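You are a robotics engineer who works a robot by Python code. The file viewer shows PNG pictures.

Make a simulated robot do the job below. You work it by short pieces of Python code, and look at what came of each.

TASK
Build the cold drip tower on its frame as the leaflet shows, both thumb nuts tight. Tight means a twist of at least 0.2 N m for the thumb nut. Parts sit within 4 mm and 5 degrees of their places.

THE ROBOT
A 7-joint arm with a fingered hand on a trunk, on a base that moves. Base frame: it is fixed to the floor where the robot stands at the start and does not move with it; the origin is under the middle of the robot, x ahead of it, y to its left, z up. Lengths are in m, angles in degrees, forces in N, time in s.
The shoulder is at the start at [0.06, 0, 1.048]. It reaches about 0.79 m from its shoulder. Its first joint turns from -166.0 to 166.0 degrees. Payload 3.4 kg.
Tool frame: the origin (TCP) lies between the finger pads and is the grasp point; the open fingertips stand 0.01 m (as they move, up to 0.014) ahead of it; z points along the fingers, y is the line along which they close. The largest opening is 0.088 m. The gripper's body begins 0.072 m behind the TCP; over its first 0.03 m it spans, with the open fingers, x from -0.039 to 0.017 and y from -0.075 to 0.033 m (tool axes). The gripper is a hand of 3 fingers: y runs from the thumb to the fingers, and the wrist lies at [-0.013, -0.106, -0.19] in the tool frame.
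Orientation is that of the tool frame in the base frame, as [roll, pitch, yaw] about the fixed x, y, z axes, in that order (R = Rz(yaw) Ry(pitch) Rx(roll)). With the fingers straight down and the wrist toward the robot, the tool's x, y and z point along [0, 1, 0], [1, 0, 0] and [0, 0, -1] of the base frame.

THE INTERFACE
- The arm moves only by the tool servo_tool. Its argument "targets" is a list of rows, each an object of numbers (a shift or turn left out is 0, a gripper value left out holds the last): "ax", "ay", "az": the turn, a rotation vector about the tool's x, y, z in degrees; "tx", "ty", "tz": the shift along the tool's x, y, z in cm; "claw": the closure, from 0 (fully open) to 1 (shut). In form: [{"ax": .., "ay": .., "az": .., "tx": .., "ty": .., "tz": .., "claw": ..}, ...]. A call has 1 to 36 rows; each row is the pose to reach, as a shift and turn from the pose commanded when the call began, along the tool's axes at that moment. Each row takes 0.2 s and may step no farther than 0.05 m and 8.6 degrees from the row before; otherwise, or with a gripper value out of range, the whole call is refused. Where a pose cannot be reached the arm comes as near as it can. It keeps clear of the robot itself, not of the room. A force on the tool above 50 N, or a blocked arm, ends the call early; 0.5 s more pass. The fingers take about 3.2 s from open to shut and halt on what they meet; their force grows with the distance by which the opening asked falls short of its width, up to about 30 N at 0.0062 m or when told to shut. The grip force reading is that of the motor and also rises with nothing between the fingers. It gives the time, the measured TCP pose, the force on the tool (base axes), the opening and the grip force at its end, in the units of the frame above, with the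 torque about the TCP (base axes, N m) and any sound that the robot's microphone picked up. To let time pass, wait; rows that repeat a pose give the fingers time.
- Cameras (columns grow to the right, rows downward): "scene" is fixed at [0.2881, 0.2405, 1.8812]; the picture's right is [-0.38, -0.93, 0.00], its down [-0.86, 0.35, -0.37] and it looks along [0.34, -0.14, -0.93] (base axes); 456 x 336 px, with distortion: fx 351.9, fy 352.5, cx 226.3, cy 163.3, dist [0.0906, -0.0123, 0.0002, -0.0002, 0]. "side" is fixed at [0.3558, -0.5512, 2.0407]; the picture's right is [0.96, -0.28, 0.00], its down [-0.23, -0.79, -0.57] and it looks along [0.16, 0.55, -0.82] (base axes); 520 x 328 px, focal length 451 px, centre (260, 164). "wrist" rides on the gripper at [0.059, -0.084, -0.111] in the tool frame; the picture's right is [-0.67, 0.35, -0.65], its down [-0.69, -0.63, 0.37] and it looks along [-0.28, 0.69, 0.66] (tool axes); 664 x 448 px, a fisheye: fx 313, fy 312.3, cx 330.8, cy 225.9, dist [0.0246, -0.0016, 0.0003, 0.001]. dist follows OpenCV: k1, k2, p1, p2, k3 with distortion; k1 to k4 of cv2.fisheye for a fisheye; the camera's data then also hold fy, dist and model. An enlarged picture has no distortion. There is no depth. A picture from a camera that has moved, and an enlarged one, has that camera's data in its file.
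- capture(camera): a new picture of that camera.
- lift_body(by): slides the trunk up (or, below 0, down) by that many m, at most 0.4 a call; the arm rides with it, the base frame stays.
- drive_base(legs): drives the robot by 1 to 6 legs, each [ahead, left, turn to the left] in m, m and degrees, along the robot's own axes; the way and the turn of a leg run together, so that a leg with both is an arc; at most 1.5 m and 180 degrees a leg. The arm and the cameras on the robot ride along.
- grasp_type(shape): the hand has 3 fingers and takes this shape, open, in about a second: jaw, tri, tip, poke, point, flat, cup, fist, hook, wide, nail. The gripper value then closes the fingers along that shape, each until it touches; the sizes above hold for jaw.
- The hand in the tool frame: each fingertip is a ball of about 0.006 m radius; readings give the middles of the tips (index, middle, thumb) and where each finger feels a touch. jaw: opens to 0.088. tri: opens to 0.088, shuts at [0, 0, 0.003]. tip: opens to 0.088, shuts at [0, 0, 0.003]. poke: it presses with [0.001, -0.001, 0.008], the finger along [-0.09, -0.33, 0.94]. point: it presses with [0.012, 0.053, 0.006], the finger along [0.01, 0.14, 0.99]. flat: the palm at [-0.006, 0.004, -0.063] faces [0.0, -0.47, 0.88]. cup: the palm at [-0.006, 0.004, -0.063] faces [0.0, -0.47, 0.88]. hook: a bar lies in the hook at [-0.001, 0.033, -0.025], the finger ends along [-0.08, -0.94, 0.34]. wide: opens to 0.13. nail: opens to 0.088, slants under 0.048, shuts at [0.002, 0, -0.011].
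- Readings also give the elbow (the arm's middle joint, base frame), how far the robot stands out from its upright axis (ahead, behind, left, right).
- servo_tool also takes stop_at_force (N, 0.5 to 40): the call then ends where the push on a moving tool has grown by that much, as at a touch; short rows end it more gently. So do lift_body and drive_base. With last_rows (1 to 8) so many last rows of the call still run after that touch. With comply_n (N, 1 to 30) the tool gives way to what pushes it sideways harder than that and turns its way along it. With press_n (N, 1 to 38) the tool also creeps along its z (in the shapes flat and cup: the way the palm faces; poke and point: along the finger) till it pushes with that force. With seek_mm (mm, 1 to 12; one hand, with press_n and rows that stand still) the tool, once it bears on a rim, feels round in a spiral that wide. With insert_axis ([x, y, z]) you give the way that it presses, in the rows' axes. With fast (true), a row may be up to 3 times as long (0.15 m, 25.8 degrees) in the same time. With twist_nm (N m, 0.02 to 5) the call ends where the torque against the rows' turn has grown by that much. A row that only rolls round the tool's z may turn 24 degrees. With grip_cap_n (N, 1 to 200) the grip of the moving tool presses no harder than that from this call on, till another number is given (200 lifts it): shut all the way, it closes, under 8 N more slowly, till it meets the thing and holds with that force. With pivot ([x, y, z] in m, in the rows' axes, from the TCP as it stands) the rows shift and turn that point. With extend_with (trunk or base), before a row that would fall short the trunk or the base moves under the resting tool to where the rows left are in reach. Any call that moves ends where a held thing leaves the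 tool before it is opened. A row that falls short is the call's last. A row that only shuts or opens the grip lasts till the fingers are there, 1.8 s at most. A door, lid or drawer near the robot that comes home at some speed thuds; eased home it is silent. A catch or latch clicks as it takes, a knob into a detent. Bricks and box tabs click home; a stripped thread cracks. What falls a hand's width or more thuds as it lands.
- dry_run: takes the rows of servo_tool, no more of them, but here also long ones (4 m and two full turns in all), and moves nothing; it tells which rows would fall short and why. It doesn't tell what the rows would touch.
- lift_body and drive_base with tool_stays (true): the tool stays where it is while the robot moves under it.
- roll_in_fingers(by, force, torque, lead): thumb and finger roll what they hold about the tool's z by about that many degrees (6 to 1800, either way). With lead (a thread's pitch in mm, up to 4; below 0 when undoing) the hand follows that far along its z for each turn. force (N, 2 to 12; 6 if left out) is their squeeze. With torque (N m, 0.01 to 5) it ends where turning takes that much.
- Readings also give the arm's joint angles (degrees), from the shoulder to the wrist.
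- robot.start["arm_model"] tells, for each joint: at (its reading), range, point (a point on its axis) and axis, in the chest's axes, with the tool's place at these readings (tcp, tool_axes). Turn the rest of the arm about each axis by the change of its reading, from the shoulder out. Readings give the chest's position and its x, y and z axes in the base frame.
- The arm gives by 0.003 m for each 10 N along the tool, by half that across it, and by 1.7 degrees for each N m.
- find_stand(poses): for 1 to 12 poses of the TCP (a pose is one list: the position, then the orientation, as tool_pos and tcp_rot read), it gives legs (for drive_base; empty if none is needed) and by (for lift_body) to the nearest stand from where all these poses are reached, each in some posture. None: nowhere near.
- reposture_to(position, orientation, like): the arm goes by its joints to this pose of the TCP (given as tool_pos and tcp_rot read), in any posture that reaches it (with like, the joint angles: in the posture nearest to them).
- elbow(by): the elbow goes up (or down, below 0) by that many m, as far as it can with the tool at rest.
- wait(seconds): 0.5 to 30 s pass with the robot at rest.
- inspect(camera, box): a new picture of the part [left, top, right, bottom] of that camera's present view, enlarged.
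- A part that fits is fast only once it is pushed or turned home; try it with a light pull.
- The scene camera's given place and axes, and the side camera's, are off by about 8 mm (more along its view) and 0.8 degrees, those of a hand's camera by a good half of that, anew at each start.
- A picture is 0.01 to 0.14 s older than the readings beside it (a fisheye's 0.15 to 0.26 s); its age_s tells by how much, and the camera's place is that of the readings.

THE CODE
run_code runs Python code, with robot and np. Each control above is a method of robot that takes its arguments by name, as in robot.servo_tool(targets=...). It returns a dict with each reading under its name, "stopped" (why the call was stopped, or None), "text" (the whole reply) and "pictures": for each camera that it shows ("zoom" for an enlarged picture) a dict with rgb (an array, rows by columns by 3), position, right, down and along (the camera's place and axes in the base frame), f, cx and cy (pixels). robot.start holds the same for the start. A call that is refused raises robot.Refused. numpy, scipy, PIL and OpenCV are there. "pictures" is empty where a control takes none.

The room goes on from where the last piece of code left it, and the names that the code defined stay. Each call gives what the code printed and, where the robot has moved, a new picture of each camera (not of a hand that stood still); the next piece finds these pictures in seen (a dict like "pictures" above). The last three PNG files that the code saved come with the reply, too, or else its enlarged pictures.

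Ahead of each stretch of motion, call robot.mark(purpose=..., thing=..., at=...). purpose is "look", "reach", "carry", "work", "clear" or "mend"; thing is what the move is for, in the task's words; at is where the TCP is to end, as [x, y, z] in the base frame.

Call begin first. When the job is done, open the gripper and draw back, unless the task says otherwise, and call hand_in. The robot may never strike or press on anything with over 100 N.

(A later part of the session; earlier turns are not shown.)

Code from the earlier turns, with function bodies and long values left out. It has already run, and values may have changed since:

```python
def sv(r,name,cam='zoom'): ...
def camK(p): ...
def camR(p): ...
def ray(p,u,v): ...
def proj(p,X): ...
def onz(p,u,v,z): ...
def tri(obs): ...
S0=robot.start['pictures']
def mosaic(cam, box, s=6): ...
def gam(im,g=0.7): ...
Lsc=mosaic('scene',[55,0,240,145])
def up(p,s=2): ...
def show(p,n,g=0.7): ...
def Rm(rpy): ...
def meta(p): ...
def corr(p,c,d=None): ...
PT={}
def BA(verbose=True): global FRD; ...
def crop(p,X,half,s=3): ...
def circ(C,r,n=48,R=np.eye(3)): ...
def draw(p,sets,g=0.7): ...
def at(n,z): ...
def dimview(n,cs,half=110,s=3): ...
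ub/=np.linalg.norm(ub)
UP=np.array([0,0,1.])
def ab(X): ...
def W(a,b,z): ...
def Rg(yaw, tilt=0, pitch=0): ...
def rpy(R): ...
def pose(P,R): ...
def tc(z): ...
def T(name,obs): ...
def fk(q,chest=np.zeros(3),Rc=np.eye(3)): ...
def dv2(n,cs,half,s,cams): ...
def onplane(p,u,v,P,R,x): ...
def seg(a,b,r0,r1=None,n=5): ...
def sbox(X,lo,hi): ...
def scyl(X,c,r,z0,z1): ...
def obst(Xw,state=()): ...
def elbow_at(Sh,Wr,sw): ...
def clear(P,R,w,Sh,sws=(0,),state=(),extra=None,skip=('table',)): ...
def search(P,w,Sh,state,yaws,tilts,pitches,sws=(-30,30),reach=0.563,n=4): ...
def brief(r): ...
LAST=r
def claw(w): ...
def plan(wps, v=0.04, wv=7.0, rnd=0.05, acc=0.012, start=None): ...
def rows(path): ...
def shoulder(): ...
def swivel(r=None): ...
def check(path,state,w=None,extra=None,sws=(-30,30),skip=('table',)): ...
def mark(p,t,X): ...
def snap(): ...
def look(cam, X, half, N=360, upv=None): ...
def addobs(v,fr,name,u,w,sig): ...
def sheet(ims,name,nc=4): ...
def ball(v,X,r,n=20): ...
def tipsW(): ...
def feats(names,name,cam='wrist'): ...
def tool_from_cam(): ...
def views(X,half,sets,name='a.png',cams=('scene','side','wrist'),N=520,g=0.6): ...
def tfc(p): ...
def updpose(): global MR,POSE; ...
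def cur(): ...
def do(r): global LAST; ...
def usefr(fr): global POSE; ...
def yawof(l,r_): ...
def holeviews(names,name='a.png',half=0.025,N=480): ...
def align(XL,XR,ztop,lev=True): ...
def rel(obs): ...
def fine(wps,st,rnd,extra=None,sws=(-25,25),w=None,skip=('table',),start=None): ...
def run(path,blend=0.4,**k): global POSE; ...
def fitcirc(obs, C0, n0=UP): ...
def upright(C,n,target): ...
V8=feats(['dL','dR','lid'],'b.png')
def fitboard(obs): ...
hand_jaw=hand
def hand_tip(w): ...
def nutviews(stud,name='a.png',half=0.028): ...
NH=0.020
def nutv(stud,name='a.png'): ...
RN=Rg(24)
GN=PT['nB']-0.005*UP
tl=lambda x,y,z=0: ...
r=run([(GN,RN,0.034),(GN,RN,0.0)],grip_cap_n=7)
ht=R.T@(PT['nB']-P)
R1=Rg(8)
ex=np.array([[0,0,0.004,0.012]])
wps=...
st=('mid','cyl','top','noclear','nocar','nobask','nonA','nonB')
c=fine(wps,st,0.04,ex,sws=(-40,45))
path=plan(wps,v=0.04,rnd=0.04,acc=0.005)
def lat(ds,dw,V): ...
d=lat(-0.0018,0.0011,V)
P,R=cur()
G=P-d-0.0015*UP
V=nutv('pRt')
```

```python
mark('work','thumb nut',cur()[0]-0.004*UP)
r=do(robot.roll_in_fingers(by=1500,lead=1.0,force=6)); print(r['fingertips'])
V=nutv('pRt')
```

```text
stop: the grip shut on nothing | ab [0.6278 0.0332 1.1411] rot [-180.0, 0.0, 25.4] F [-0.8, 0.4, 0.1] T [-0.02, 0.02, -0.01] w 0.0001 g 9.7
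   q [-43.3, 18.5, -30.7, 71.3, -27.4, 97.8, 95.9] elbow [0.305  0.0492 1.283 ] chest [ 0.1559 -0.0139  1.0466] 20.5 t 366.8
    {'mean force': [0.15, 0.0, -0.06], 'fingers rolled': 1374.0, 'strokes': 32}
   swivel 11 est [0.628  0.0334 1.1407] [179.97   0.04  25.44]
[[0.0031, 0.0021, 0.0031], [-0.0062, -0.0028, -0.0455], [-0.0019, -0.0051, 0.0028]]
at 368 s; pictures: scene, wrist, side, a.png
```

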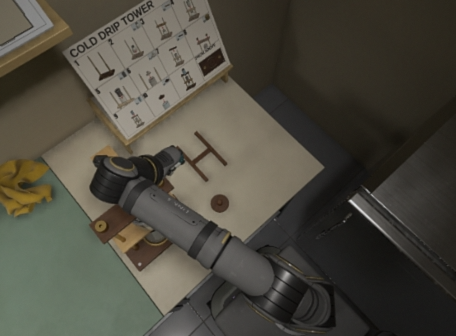

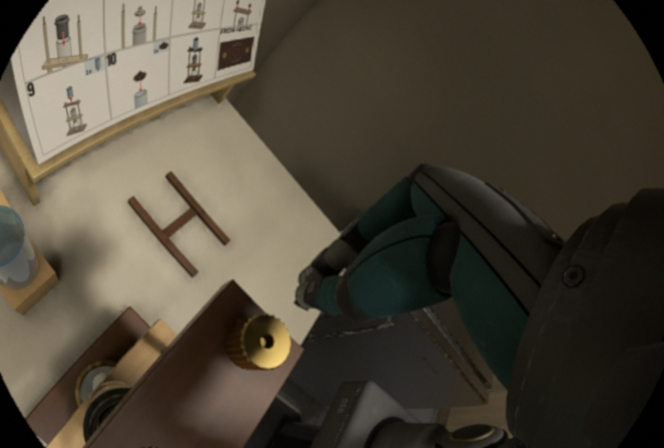

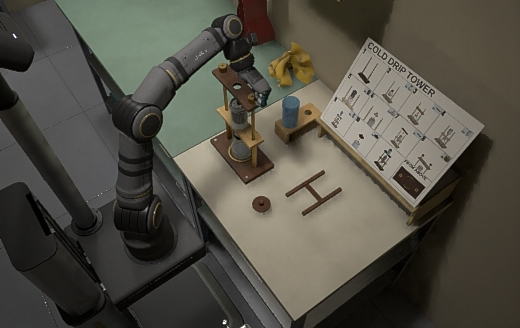

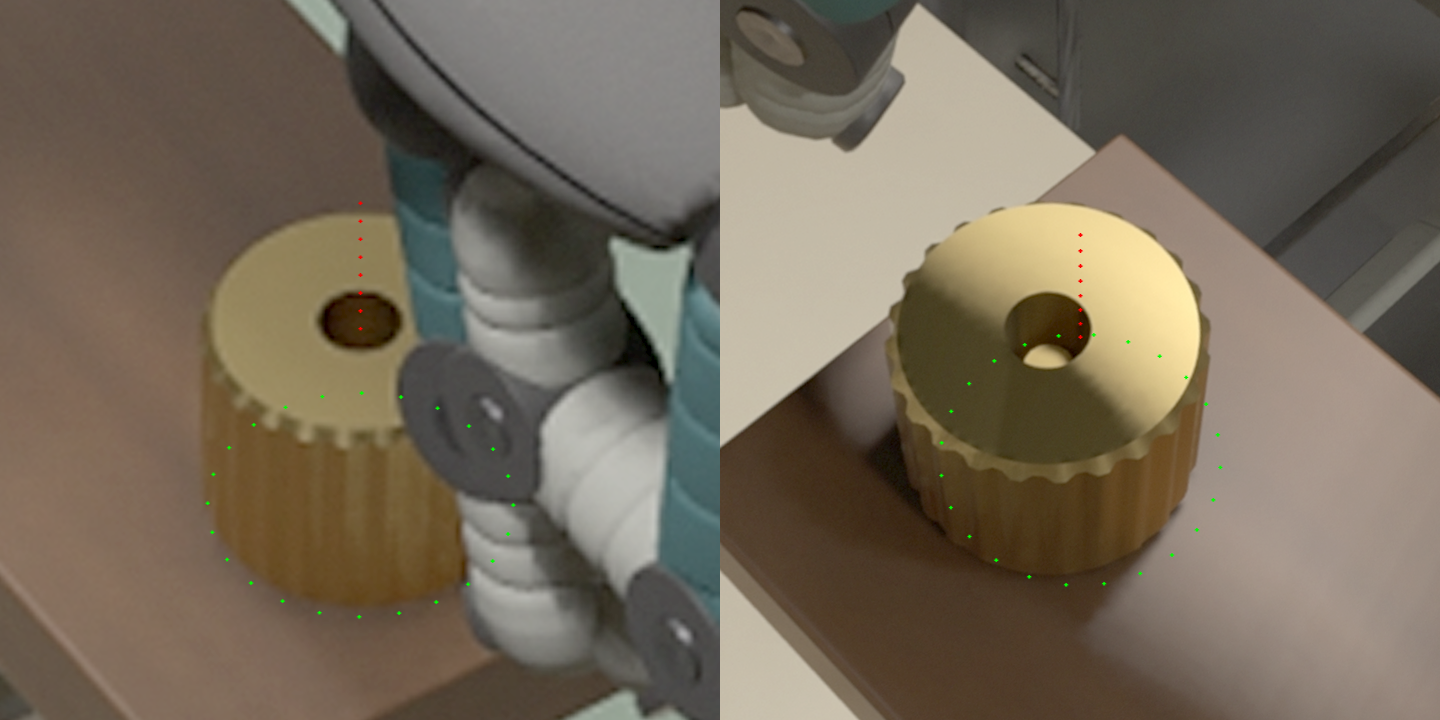

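```python
P,R=cur(); R1=Rg(15)
G=W(0.6288,0.0718,1.130)
mark('mend','thumb nut',G)
run(plan([(P+0.02*UP,R,0.015),(G+0.03*UP,R1,0.06)],v=0.02,wv=8.3,acc=0.01,rnd=0.01))
do(robot.grasp_type(shape='tri')); hand=hand_jaw
r=run(plan([(G+0.018*UP,R1,0.05),(G,R1,0.036)],v=0.003,acc=0.002,rnd=0.002)); print(r['fingertips'])
V=nutv('pRt')
```

```text
stop: None | ab [0.6274 0.0711 1.1621] rot [-180.0, 0.2, 124.4] F [0.0, -0.1, 0.2] T [0.0, -0.03, 0.02] w 0.0606 g 0.1
   q [-47.1, -7.7, -35.4, 94.4, -2.9, 54.8, -2.8] elbow [ 0.2275 -0.0329  1.3043] chest [ 0.1556 -0.0141  1.0466] 20.5 t 371.1
    {"joints allow a turn about the tool's z of": [110.0, -90.0]}
   swivel -6 est [0.6271 0.071  1.1619] [-179.99    0.2   124.44]
   err mm [-1.7 -0.8  1.9] deg [-0.2  -0.04 -0.2 ]
stop: None | ab [0.6273 0.0711 1.1621] rot [-180.0, 0.1, 124.4] F [0.2, -0.5, 0.1] T [0.01, 0.0, 0.0] w 0.0791 g 0.1
   q [-47.1, -7.7, -35.4, 94.4, -2.9, 54.8, -2.7] elbow [ 0.2275 -0.0329  1.3043] chest [ 0.1556 -0.0141  1.0466] 20.5 t 371.9
   swivel -6 est [0.6271 0.0709 1.1619] [-179.98    0.14  124.4 ]
stop: None | ab [0.629  0.0712 1.1278] rot [-179.7, -0.2, 124.9] F [0.5, -0.4, 0.4] T [0.03, 0.01, 0.01] w 0.0359 g 0.0
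   q [-46.6, -7.2, -35.9, 100.0, -1.4, 49.1, -4.3] elbow [ 0.2274 -0.0304  1.3085] chest [ 0.1557 -0.0141  1.0466] 20.5 t 375.0
    {"joints allow a turn about the tool's z of": [120.0, -100.0]}
   swivel -5 est [0.6293 0.0716 1.1281] [-179.73   -0.22  124.86]
   err mm [ 0.5 -0.2 -1.9] deg [0.15 0.32 0.23]
[[0.0071, 0.0245, 0.0029], [-0.007, 0.0241, 0.0028], [0.0, -0.0242, 0.0035]]
at 375 s; pictures: scene, wrist, side, a.png
```

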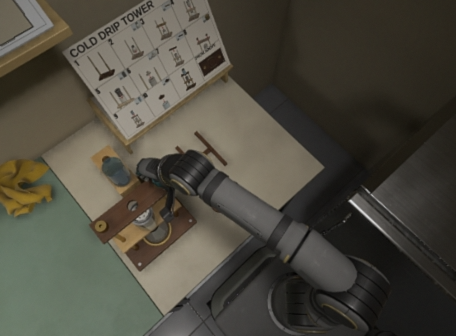

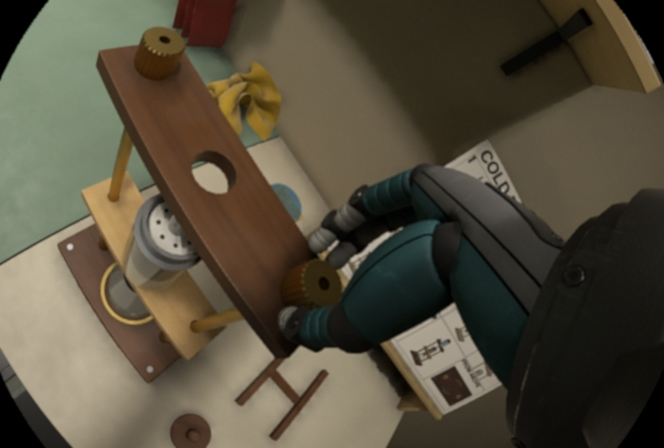

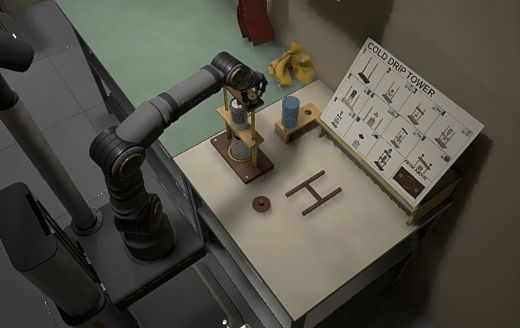

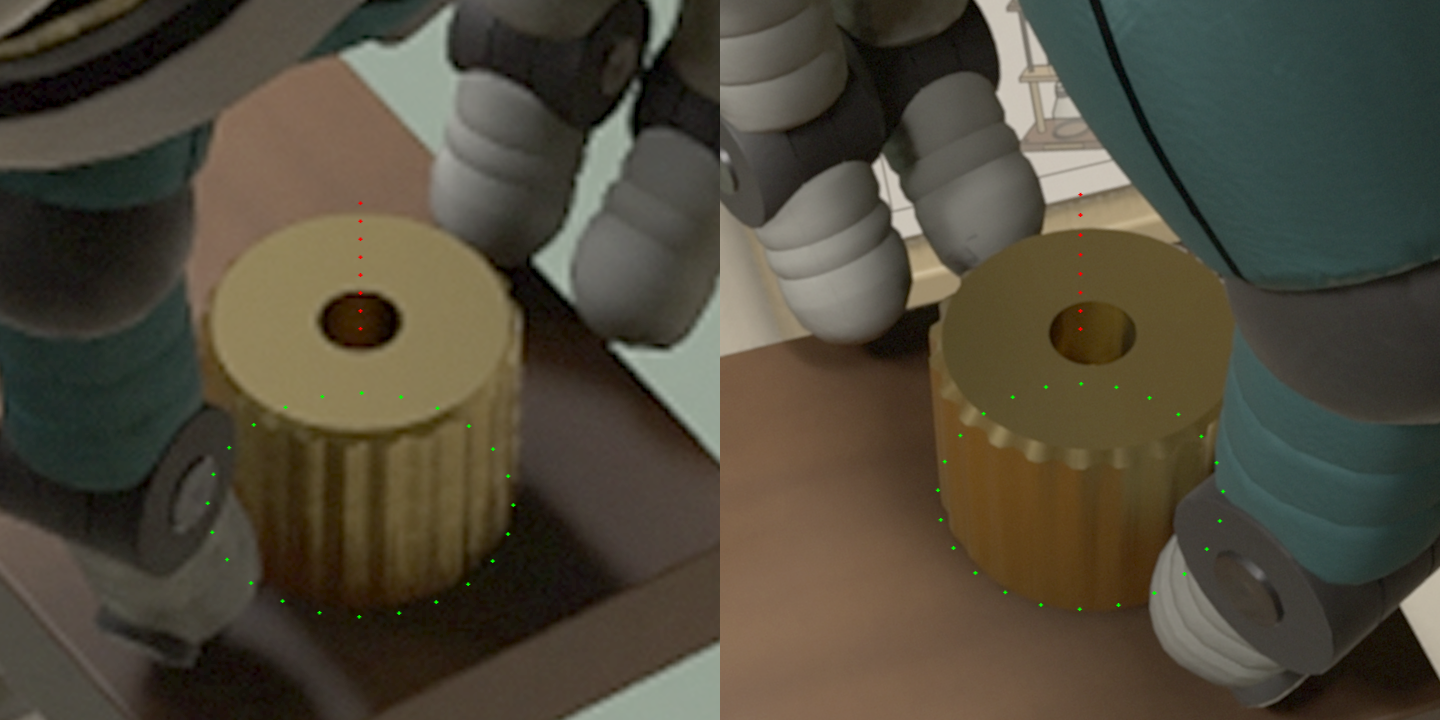

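```python
vs,vw=V['side'],V['wrist']; P,R=cur()
pts=[tri([(vs,*a),(vw,b[0]-12,b[1]-10)]) for a,b in[((503,193),(121,273)),((645,278),(255,207)),((186,570),(508,598)),((359,321),(372,332))]]
for X,e in pts[:3]: print(R.T@(X-pts[3][0]),np.round(e,4))
d=np.mean([R.T@(X-pts[3][0])-f for (X,e),f in zip(pts[:3],np.array(LAST['fingertips']))],0); print('tcp rel nut top',d)
G=P+R@np.array([0.0005-d[0],0.0005-d[1],0.007-d[2]]); print(ab(G-P))
if np.linalg.norm(G-P)<0.005:
    mark('work','thumb nut',G)
    r=run([(G,R,0.032),(G,R,0.0),(G,R,0.0),(G,R,0.0)],grip_cap_n=24); print(r['fingertips'])
    VA=nutv('pRt','b.png')
    if all(t is not None for t in r.get('touch',[None])) and np.linalg.norm(r['mean force'])<4:
        r=do(robot.servo_tool(targets=[{'az':2.0*(i+1)} for i in range(13)],twist_nm=0.28)); print(r['fingertips'])
        V=nutv('pRt')
```

```text
[0.0078 0.0268 0.0116] [0.0003 0.0003]
[-0.0064  0.0275  0.012 ] [0.0004 0.0004]
[ 0.0006 -0.0193  0.0126] [0.0005 0.0005]
tcp rel nut top [0.0007 0.0035 0.009 ]
[-0.0029 -0.0009  0.002 ]
stop: None | ab [0.6277 0.0709 1.1297] rot [-179.7, -0.2, 124.9] F [-0.4, -0.7, 0.1] T [-0.03, -0.04, -0.01] w 0.0184 g 17.0
   q [-46.5, -8.2, -35.5, 100.7, -2.2, 49.3, -3.8] elbow [ 0.2246 -0.038   1.308 ] chest [ 0.1557 -0.0142  1.0466] 20.5 t 376.7
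    {'mean force': [-0.08, -0.01, -0.11], 'touch': [[0.0064, 0.0107, 0.003], [-0.0053, 0.0115, 0.0023], [-0.0005, -0.0113, 0.0017]], "joints allow a turn about the tool's z of": [120.0, -100.0]}
   swivel -7 est [0.6282 0.0707 1.1296] [-179.77   -0.19  124.9 ]
   err mm [ 2.  -0.  -1.6] deg [0.03 0.09 0.12]
[[0.0077, 0.0134, 0.0024], [-0.0072, 0.015, 0.0023], [-0.0004, -0.0156, 0.0024]]
stop: stopped in row 12: the torque grew by the amount asked; the commanded pose is now the measured one | ab [0.6272 0.0722 1.1296] rot [179.8, -0.3, 102.9] F [-0.4, -2.1, -0.3] T [0.0, 0.02, 0.3] w 0.0169 g 23.6
   q [-42.2, -7.6, -24.9, 101.1, -21.7, 52.7, 32.0] elbow [ 0.2242 -0.0272  1.3069] chest [ 0.1556 -0.0143  1.0467] 20.5 t 381.1
    {'touch': [[0.0052, 0.0121, 0.0035], [-0.0062, 0.0112, 0.0041], [-0.0002, -0.0114, 0.0021]], "joints allow a turn about the tool's z of": [100.0, -120.0], 'stopped in row 12': 'the torque grew by the amount asked; the commanded pose is now the measured one'}
   swivel -4 est [0.6261 0.072  1.1297] [179.86  -0.22 103.  ]
[[0.0077, 0.0134, 0.0024], [-0.0078, 0.0148, 0.0035], [0.0005, -0.0138, 0.0017]]
at 381 s; pictures: scene, wrist, side, b.png, a.png
```

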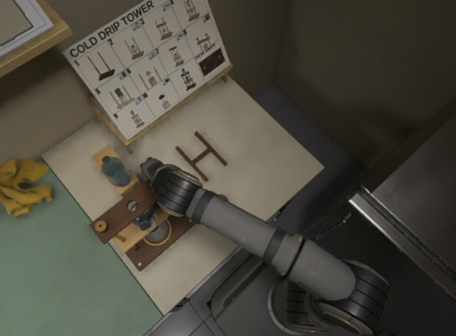

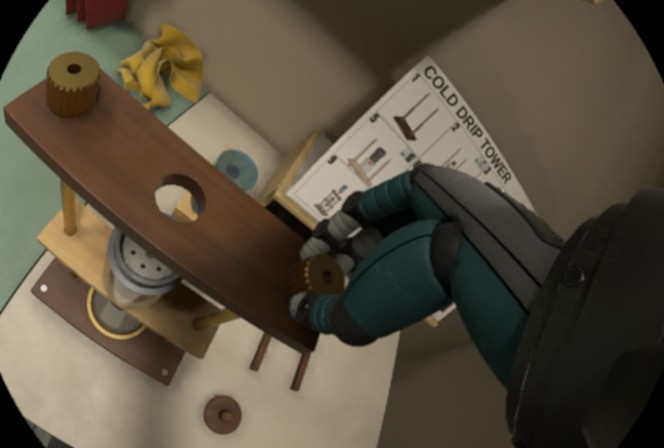

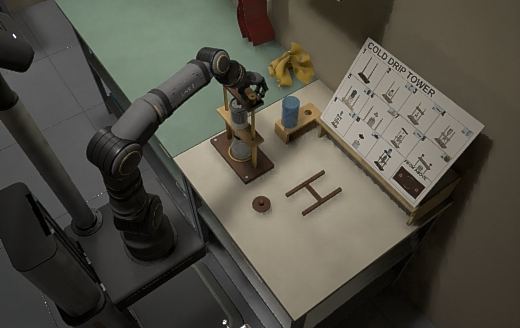

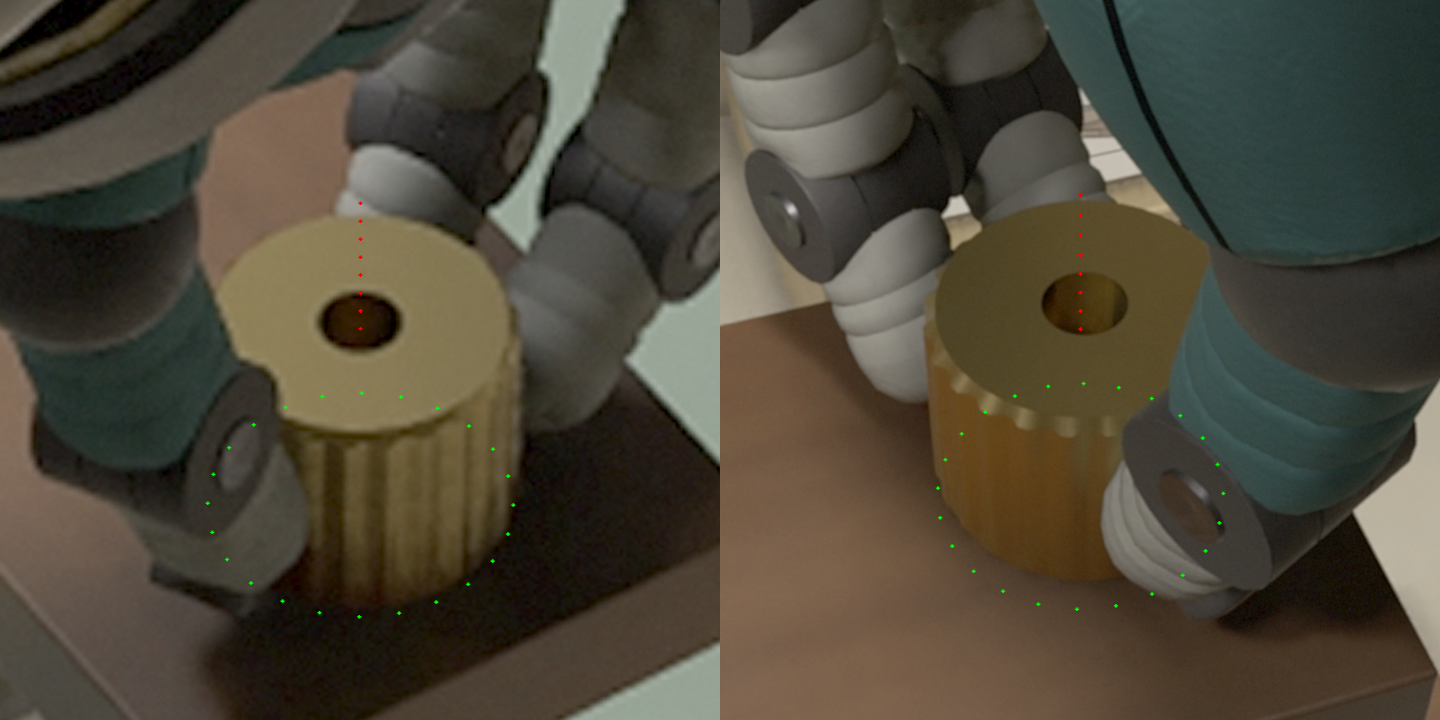

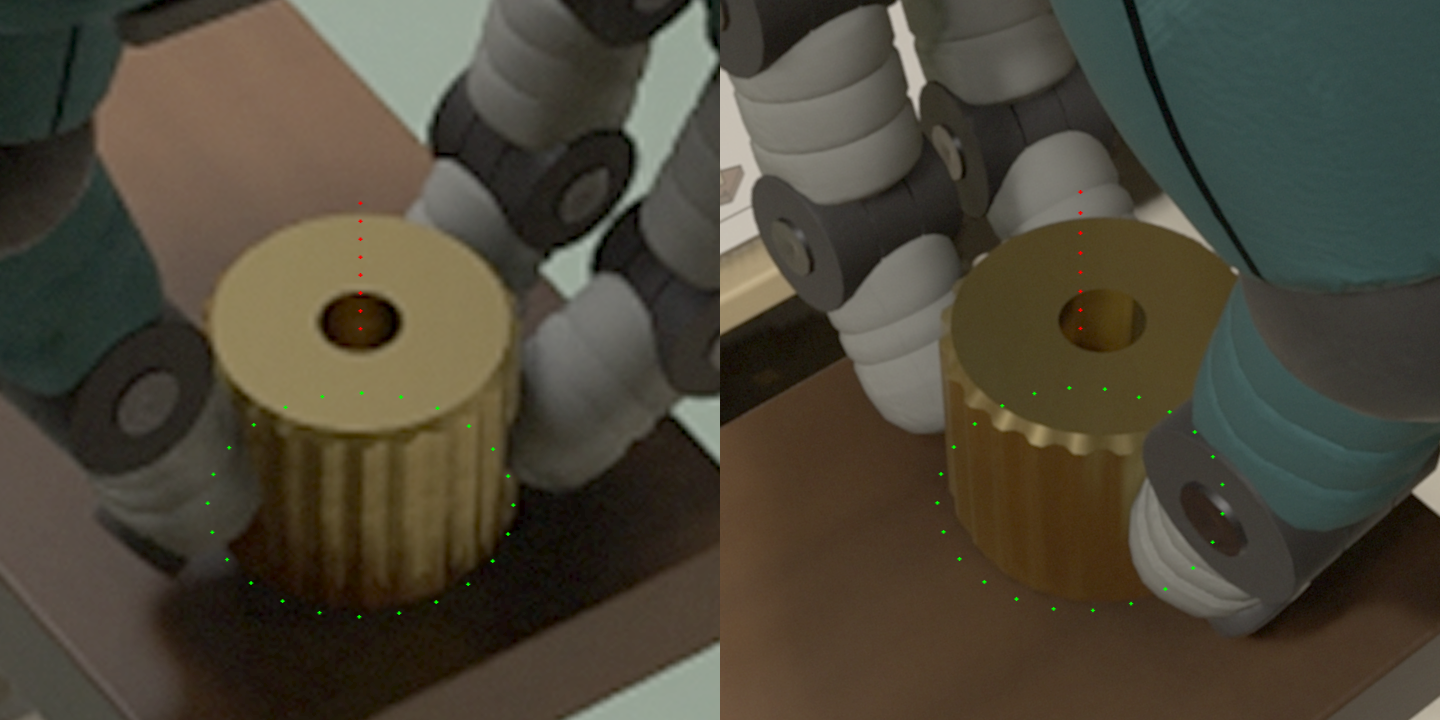

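```python
Sh=shoulder(); st=('mid','cyl','top','nuts','noclear','nocar','nobask','nonA','nonB')
for t in(25,30,35,40,45,50):
    search(at('blue',.929),.08,Sh,st+('noblue',),range(-20,91,5),(t,),(0,),sws=(-40,50),reach=0.558,n=2)
```

```text
(-0.006, 25, 25, 0, [('top', -0.006), ('nutpRs', 0.005), ('postR', 0.011)], 0.55)
    (-0.015, 20, 25, 0, [('top', -0.015), ('nutpRs', -0.003), ('postR', 0.003)], 0.539)
    (0.008, 25, 30, 0, [('top', 0.008), ('nutpRs', 0.019), ('postR', 0.023)], 0.555)
    (-0.004, 20, 30, 0, [('top', -0.004), ('nutpRs', 0.008), ('postR', 0.013)], 0.543)
    (0.009, 20, 35, 0, [('top', 0.009), ('nutpRs', 0.02), ('postR', 0.024)], 0.547)
    (-0.002, 15, 35, 0, [('top', -0.002), ('nutpRs', 0.011), ('postR', 0.016)], 0.534)
    (0.021, 20, 40, 0, [('top', 0.021), ('nutpRs', 0.033), ('postR', 0.034)], 0.551)
    (0.009, 15, 40, 0, [('top', 0.009), ('nutpRs', 0.022), ('postR', 0.025)], 0.537)
    (0.034, 20, 45, 0, [('top', 0.034), ('postR', 0.044), ('nutpRs', 0.046)], 0.555)
    (0.021, 15, 45, 0, [('top', 0.021), ('postR', 0.034), ('nutpRs', 0.034)], 0.54)
    (0.032, 15, 50, 0, [('top', 0.032), ('postR', 0.042), ('leaf', 0.045)], 0.543)
    (0.021, 10, 50, 0, [('top', 0.021), ('postR', 0.033), ('nutpRs', 0.036)], 0.527)
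at 381 s; pictures: none, as the robot has not moved
```

```python
P,R=cur(); RT=Rg(15,48); off=np.array([0.0,-0.0005,0.003]); GT=at('blue',0.9255)-RT@off
wps=[(P+0.04*UP,R,0.05),(W(0.70,0.04,1.18),Rg(8,25),0.07),(W(0.785,0.08,1.08),RT,0.08),(GT+0.07*UP,RT),(GT+0.036*UP,RT)]
c=fine(wps[1:],st,0.04,sws=(-40,50),start=wps[0][:2],w=0.05); path=plan(wps,v=0.035,rnd=0.04,acc=0.008); print(len(path),robot.dry_run(targets=rows(path))['text'])
if c>0.006:
    mark('clear','thumb nut',P+0.04*UP); run([(P,R,0.042)])
    mark('reach','water tank',GT); run(plan(wps,v=0.035,rnd=0.04,acc=0.008),blend=0.7,grip_cap_n=12); print(LAST['fingertips'])
    V=views(PT['blue'],0.07,[circ(PT['blue'],.029),tipsW()])
    ims=[]
    for s_ in('pLt','pRt'):
        for c_ in('scene','side'): ims.append(draw(look(c_,at(s_,1.128),0.028,480),[[at(s_,1.1356+0.002*k) for k in range(3)]],0.6))
    sheet(ims,'b.png',2)
```

```text
{'nutpRs': (0.027, array([0.63, 0.07, 1.17])), 'postR': (0.033, array([0.63, 0.07, 1.17])), 'top': (0.022, array([0.82 , 0.125, 0.979])), 'blue': (0.015, array([0.82 , 0.125, 0.964]))} reach 0.445 0.546
17 every row is in reach
fingertips at the last pose, as now bent (base frame): [[0.738, 0.407, 0.967], [0.745, 0.399, 0.955], [0.719, 0.387, 0.962]]
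stop: None | ab [0.6268 0.0717 1.1278] rot [179.9, -0.3, 102.6] F [0.4, 0.2, -0.4] T [0.0, -0.02, 0.0] w 0.041 g 0.0
   q [-42.2, -7.4, -24.8, 101.0, -21.9, 52.9, 32.7] elbow [ 0.2262 -0.023   1.3099] chest [ 0.1556 -0.014   1.0466] 20.5 t 382.4
    {'mean force': [0.32, -0.45, 0.16], "joints allow a turn about the tool's z of": [100.0, -120.0]}
   swivel -3 est [0.6268 0.0726 1.1292] [179.88  -0.3  102.58]
   err mm [ 0.7  0.6 -0.5] deg [ 0.09  0.01 -0.42]
stop: None | ab [0.8204 0.1253 0.9634] rot [179.8, -47.9, 124.5] F [0.0, -0.4, 0.3] T [0.05, -0.03, 0.03] w 0.0795 g 0.2
   q [-6.3, 58.8, -22.2, 53.4, 82.6, 64.3, -35.7] elbow [0.4555 0.0034 1.1548] chest [ 0.1561 -0.0148  1.0455] 20.5 t 387.0
    {"joints allow a turn about the tool's z of": [50.0, -30.0]}
   swivel 20 est [0.82   0.1247 0.9641] [179.88 -47.91 124.45]
   err mm [ 0.3 -0.4  0.6] deg [-0.07 -0.1  -0.27]
[[0.0076, 0.0465, 0.0029], [-0.0079, 0.0455, 0.0031], [-0.0001, -0.0479, 0.0022]]
at 387 s; pictures: scene, wrist, side, a.png, b.png
```

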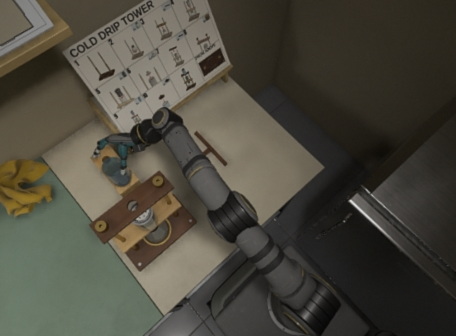

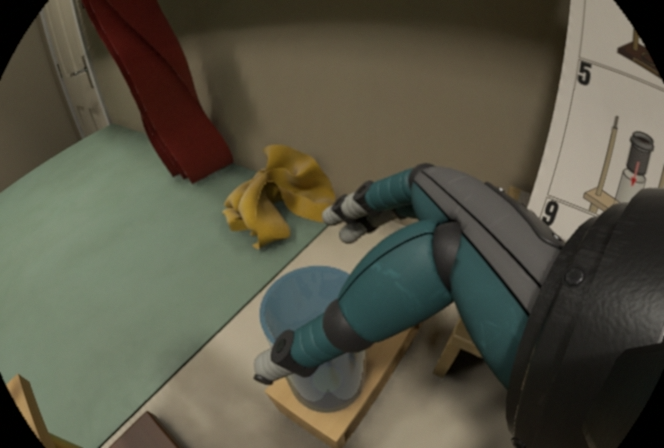

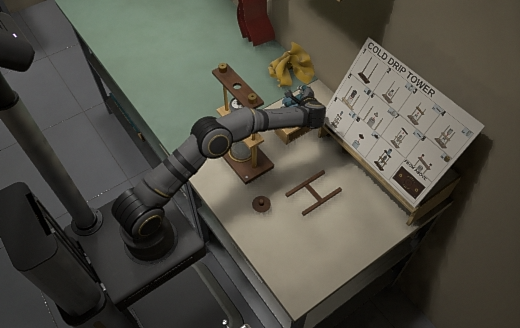

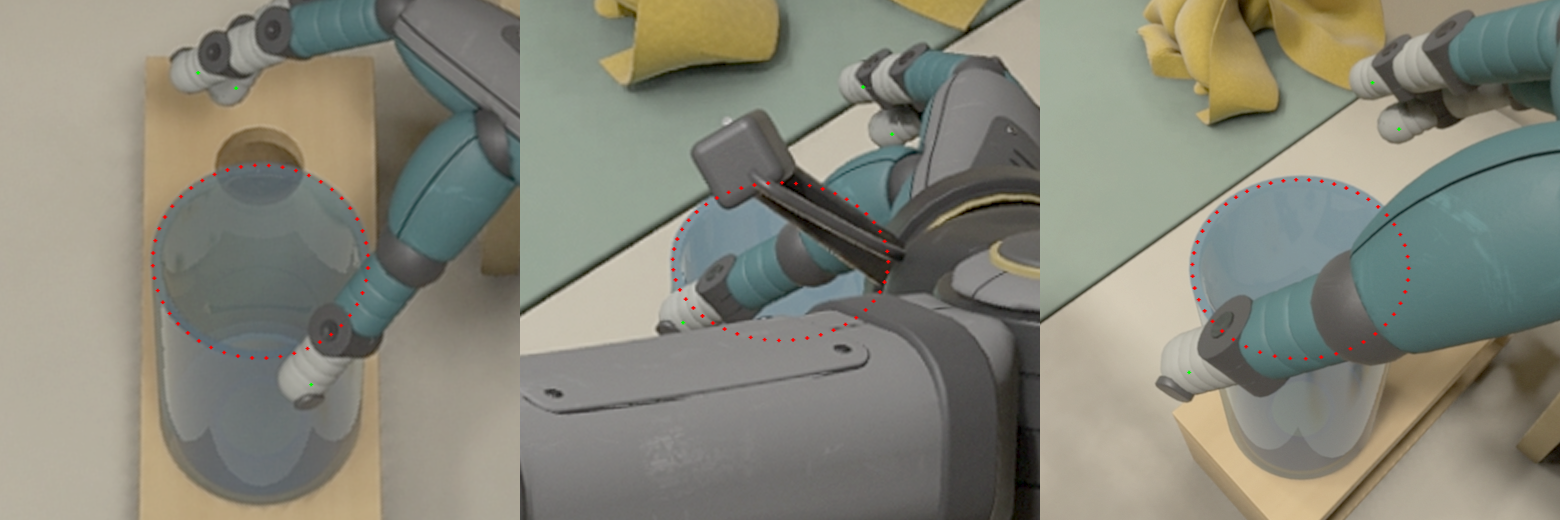

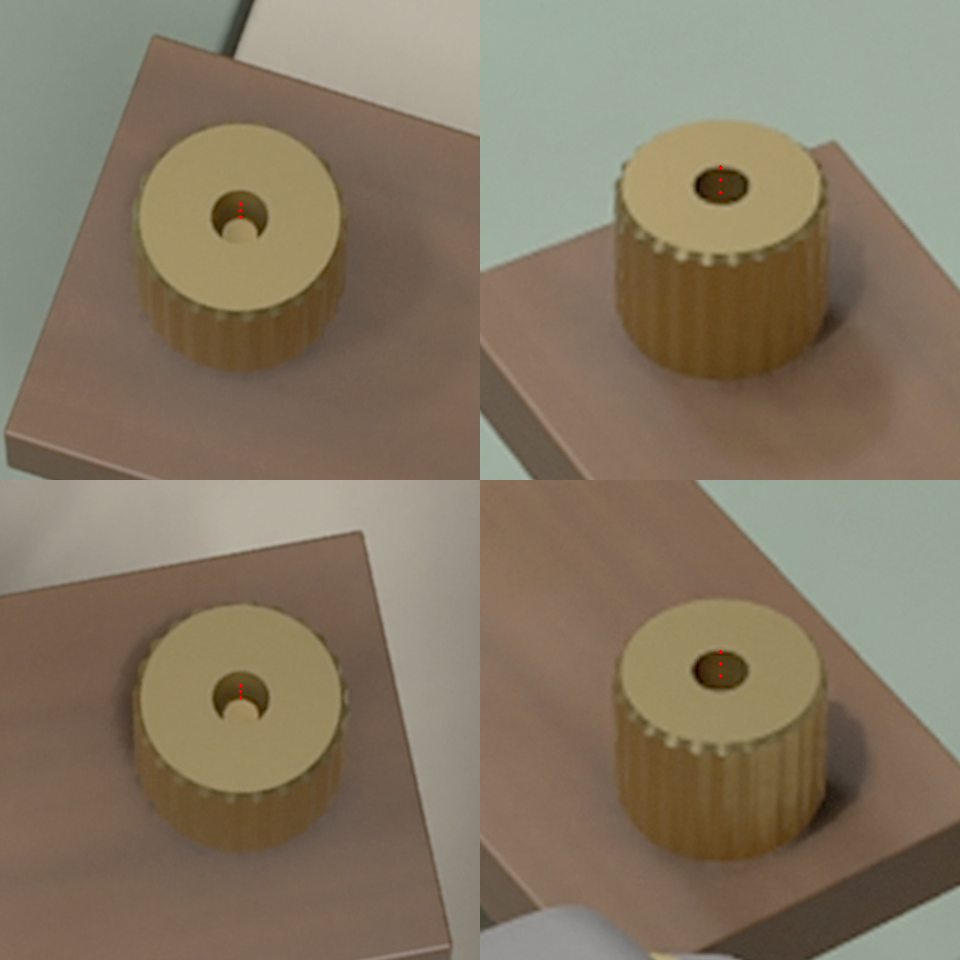

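```python
GT2=GT-0.001*ub
r=run(plan([(GT2,RT,0.074)],v=0.012,acc=0.006)+[(GT2,RT,0.0)],grip_cap_n=12); print(r['fingertips'])
V=views(at('blue',.90),0.085,[circ(PT['blue'],.029),circ(at('blue',.839),.028),tipsW()])
P,R=cur(); hb=R.T@(at('blue',0.839)-P); hu=R.T@UP; ZT=1.1162
ex=np.vstack([seg(hb+0.025*hu,hb+0.08*hu,.031,n=4),seg(hb,hb-0.04*hu,.012,.005,4),np.array([list(R.T@(x-P))+[.003] for x in circ(at('blue',.841),.026,12)])])
R1=Rg(-22,48); G=tc(ZT+0.055)-R1@hb
wps=[(P+0.075*UP,R),(W(0.775,0.127,1.12),Rg(10,48)),(W(0.715,0.135,1.285),Rg(-10,48)),(G+0.025*UP,R1),(G,R1)]
c=fine(wps,st+('noblue',),0.03,ex,sws=(-40,50),skip=('table','box'))
path=plan(wps,v=0.03,rnd=0.03,acc=0.006); print(len(path),robot.dry_run(targets=rows(path))['text'])
```

```text
stop: None | ab [0.8209 0.1243 0.9282] rot [180.0, -48.0, 124.5] F [0.0, -0.1, 0.1] T [0.01, 0.01, 0.0] w 0.0533 g 11.9
   q [-5.3, 62.5, -20.3, 53.3, 83.9, 62.4, -39.6] elbow [0.4639 0.0001 1.1403] chest [ 0.1561 -0.0147  1.0454] 20.5 t 390.0
    {'touch': [[0.0067, 0.0255, 0.0013], [-0.0067, 0.0252, 0.003], [0.0003, -0.0326, 0.002]], "joints allow a turn about the tool's z of": [60.0, -30.0]}
   swivel 18 est [0.8216 0.1243 0.9283] [-179.92  -48.02  124.43]
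   err mm [2.  0.2 0.8] deg [ 0.    0.05 -0.15]
[[0.007, 0.0288, 0.0032], [-0.0072, 0.0287, 0.0023], [0.0003, -0.0369, 0.0033]]
{'top': (0.011, array([0.629, 0.144, 1.26 ])), 'nutpRs': (0.034, array([0.811, 0.125, 1.028]))} reach 0.422 0.545
21 every row is in reach
fingertips at the last pose, as now bent (base frame): [[0.573, 0.352, 1.263], [0.573, 0.343, 1.252], [0.507, 0.35, 1.258]]
at 390 s; pictures: scene, wrist, side, a.png
```

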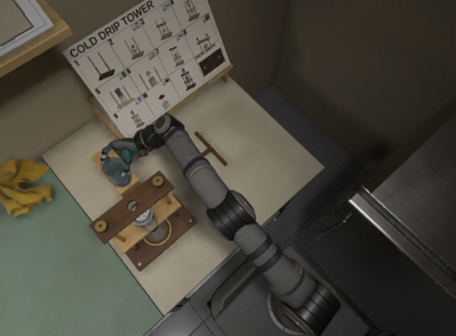

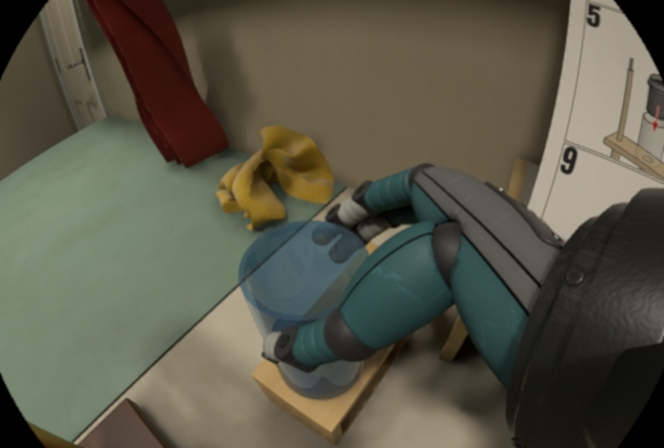

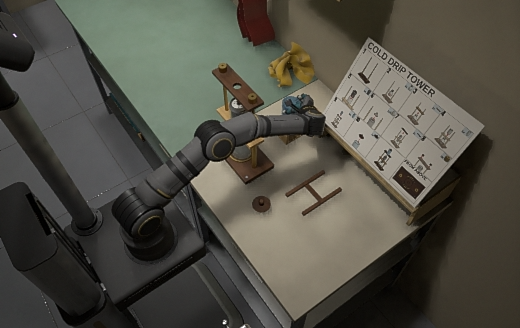

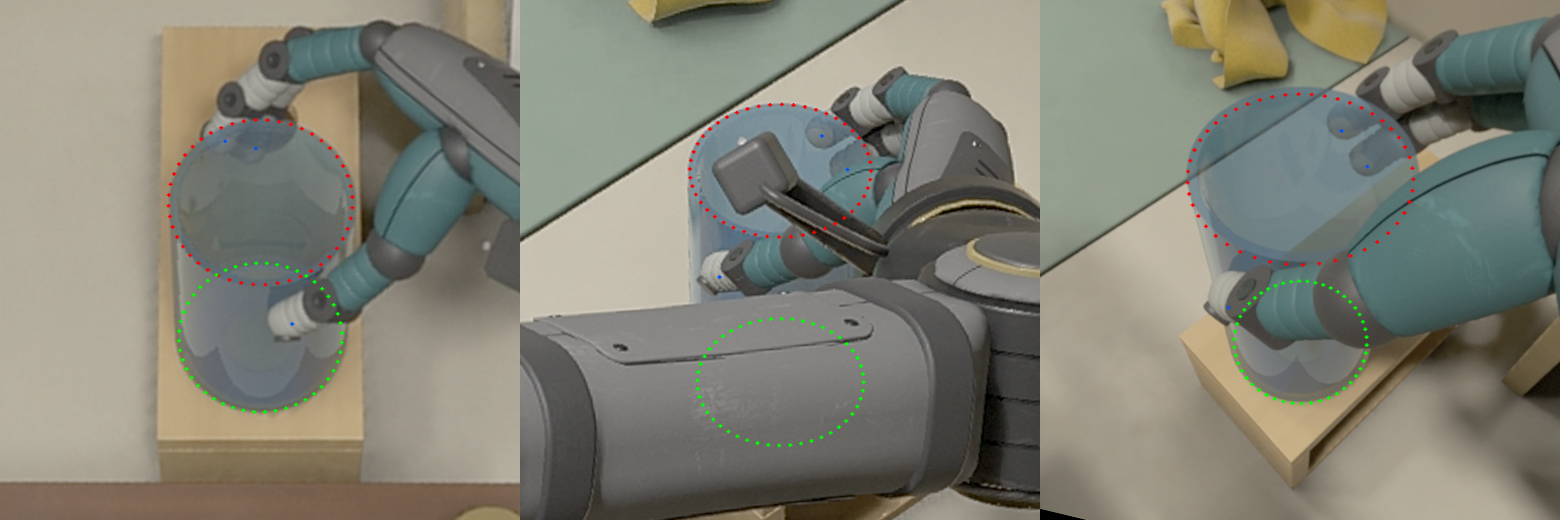

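```python
ws=np.array([ab(onz(corr(Lsc,'scene'),133,226,z)) for z in(1.2,1.3,1.4)]); print('wall shelf corner',ws)
if ws[:,1].min()>0.22:
    mark('carry','water tank',G-0.055*UP); run(path,blend=0.7)
    P,R=cur(); B=P+R@hb
    V=views(tc(1.19),0.11,[circ(B,.028),circ(B+0.1045*R@hu,.029),circ(tc(ZT),.0125,20),[B-0.01*k*R@hu for k in range(5)]],'b.png')
    V=views(B-0.02*UP,0.04,[circ(B,.0115,20),circ(B,.028,24),circ(tc(ZT),.0125,20),[B-0.01*k*R@hu for k in range(5)]],g=0.7)
```

```text
wall shelf corner [[1.0207 0.     1.2   ]
 [0.9231 0.0187 1.3   ]
 [0.8255 0.0374 1.4   ]]
at 390 s; pictures: none, as the robot has not moved
```

```python
w8=dict(meta(S0['wrist'])); w8.update({k:V8['dL']['raw'][k] for k in('position','right','down','along')})
X,e=tri([(corr(Lsc,'scene'),133,226),(corr(w8,'wrist'),631,105)]); print(ab(X),e)
hi=np.array([ab(p+Rr@h[:3])+[h[3],0,h[3]] for p,Rr,_ in path for h in hand(0.055)]); print('max a above 1.25:',hi[hi[:,2]>1.25][:,0].max(),'max z',hi[:,2].max())
```

```text
[0.8625 0.0311 1.3626] [0.0007945535582023838, 0.000794553558202426]
max a above 1.25: 0.7871774593929831 max z 1.4452502604134656
at 390 s; pictures: none, as the robot has not moved
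```

```python
mark('carry','water tank',G-0.055*UP); run(path,blend=0.7)
P,R=cur(); B=P+R@hb
VB=views(tc(1.2),0.11,[circ(B,.028),circ(B+0.1045*R@hu,.029),circ(tc(ZT),.0125,20),[B-0.01*k*R@hu for k in range(5)]],'b.png')
V=views(B-0.02*UP,0.04,[circ(B,.0115,20),circ(B,.028,24),circ(tc(ZT),.0125,20),[B-0.01*k*R@hu for k in range(5)]],g=0.7)
```

```text
stop: None | ab [0.6267 0.1444 1.2589] rot [-179.8, -48.1, 87.9] F [0.2, -0.9, -1.2] T [-0.01, 0.0, 0.05] w 0.0538 g 11.9
   q [-43.4, -18.0, -23.6, 99.0, -3.9, 40.0, 57.9] elbow [ 0.1902 -0.0591  1.3037] chest [ 0.1567 -0.0135  1.0451] 20.5 t 395.5
    {'touch': [[0.0074, 0.0252, 0.003], [-0.0075, 0.0251, 0.0023], [0.0005, -0.0331, 0.0008]], "joints allow a turn about the tool's z of": [80.0, -170.0]}
   swivel -12 est [0.627  0.1444 1.2589] [-179.82  -48.     87.9 ]
   err mm [-1.7  0.4 -1.1] deg [0.04 0.11 0.4 ]
at 396 s; pictures: scene, wrist, side, b.png, a.png
```

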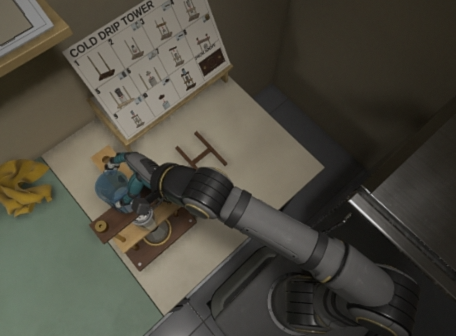

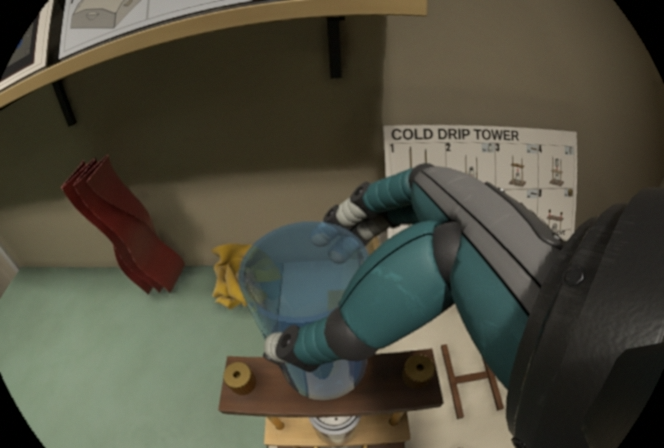

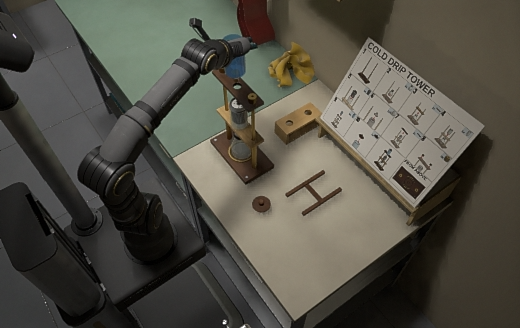

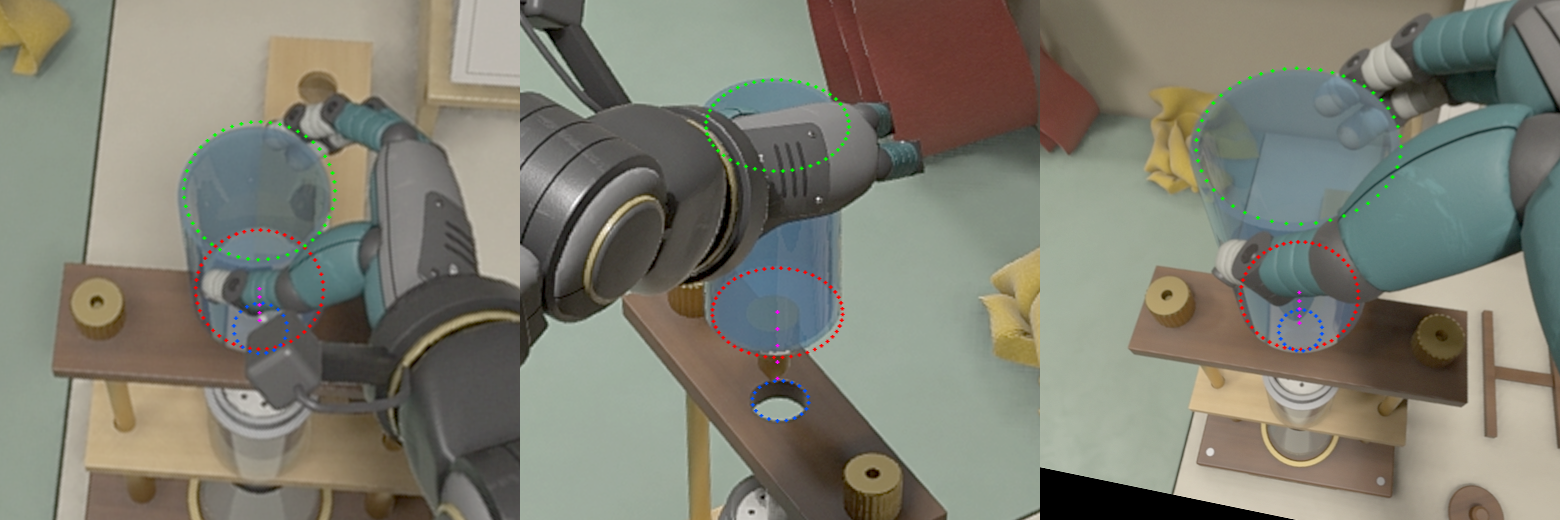

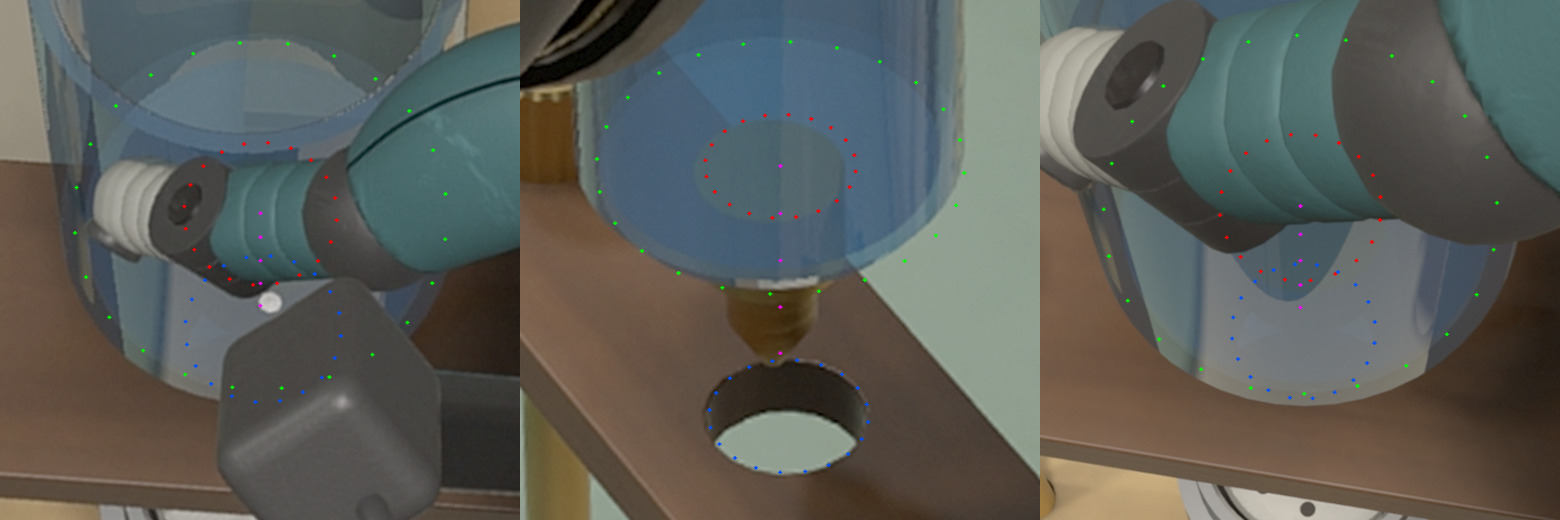

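```python
P,R=cur(); G=P+W(0.0024,-0.0009,ZT-B[2])
run(plan([(G+0.042*UP,R),(G-0.004*UP,R)],v=0.005,acc=0.004,rnd=0.003),stop_at_force=5); print(ab(G))
V=views(tc(1.165),0.085,[circ(tc(ZT),.028),circ(tc(ZT+.1045),.029),circ(tc(ZT),.0125,20)],g=0.8)
```

```text
stop: stopped in row 13: the force on the tool changed by as much as was asked; the commanded pose now lies on the row's line, as far along as the tool got | ab [0.6291 0.1424 1.2052] rot [-180.0, -48.1, 88.0] F [0.9, 1.1, 1.8] T [0.02, -0.02, -0.02] w 0.0516 g 12.0
   q [-42.1, -19.7, -23.9, 110.5, -3.6, 30.1, 56.6] elbow [ 0.1832 -0.0636  1.3012] chest [ 0.1565 -0.0136  1.0451] 20.5 t 399.0
    {'touch': [[0.0067, 0.0254, 0.0032], [-0.008, 0.0244, 0.0045], [-0.0003, -0.0334, 0.0023]], "joints allow a turn about the tool's z of": [110.0, -190.0], 'stopped in row 13': "the force on the tool changed by as much as was asked; the commanded pose now lies on the row's line, as far along as the tool got"}
   swivel -11 est [0.6288 0.1424 1.205 ] [-179.93  -48.08   87.95]
   err mm [-1.1 -1.   3.9] deg [ 0.06 -0.05  0.13]
[0.6299 0.1434 1.205 ]
at 399 s; pictures: scene, wrist, side, a.png
```

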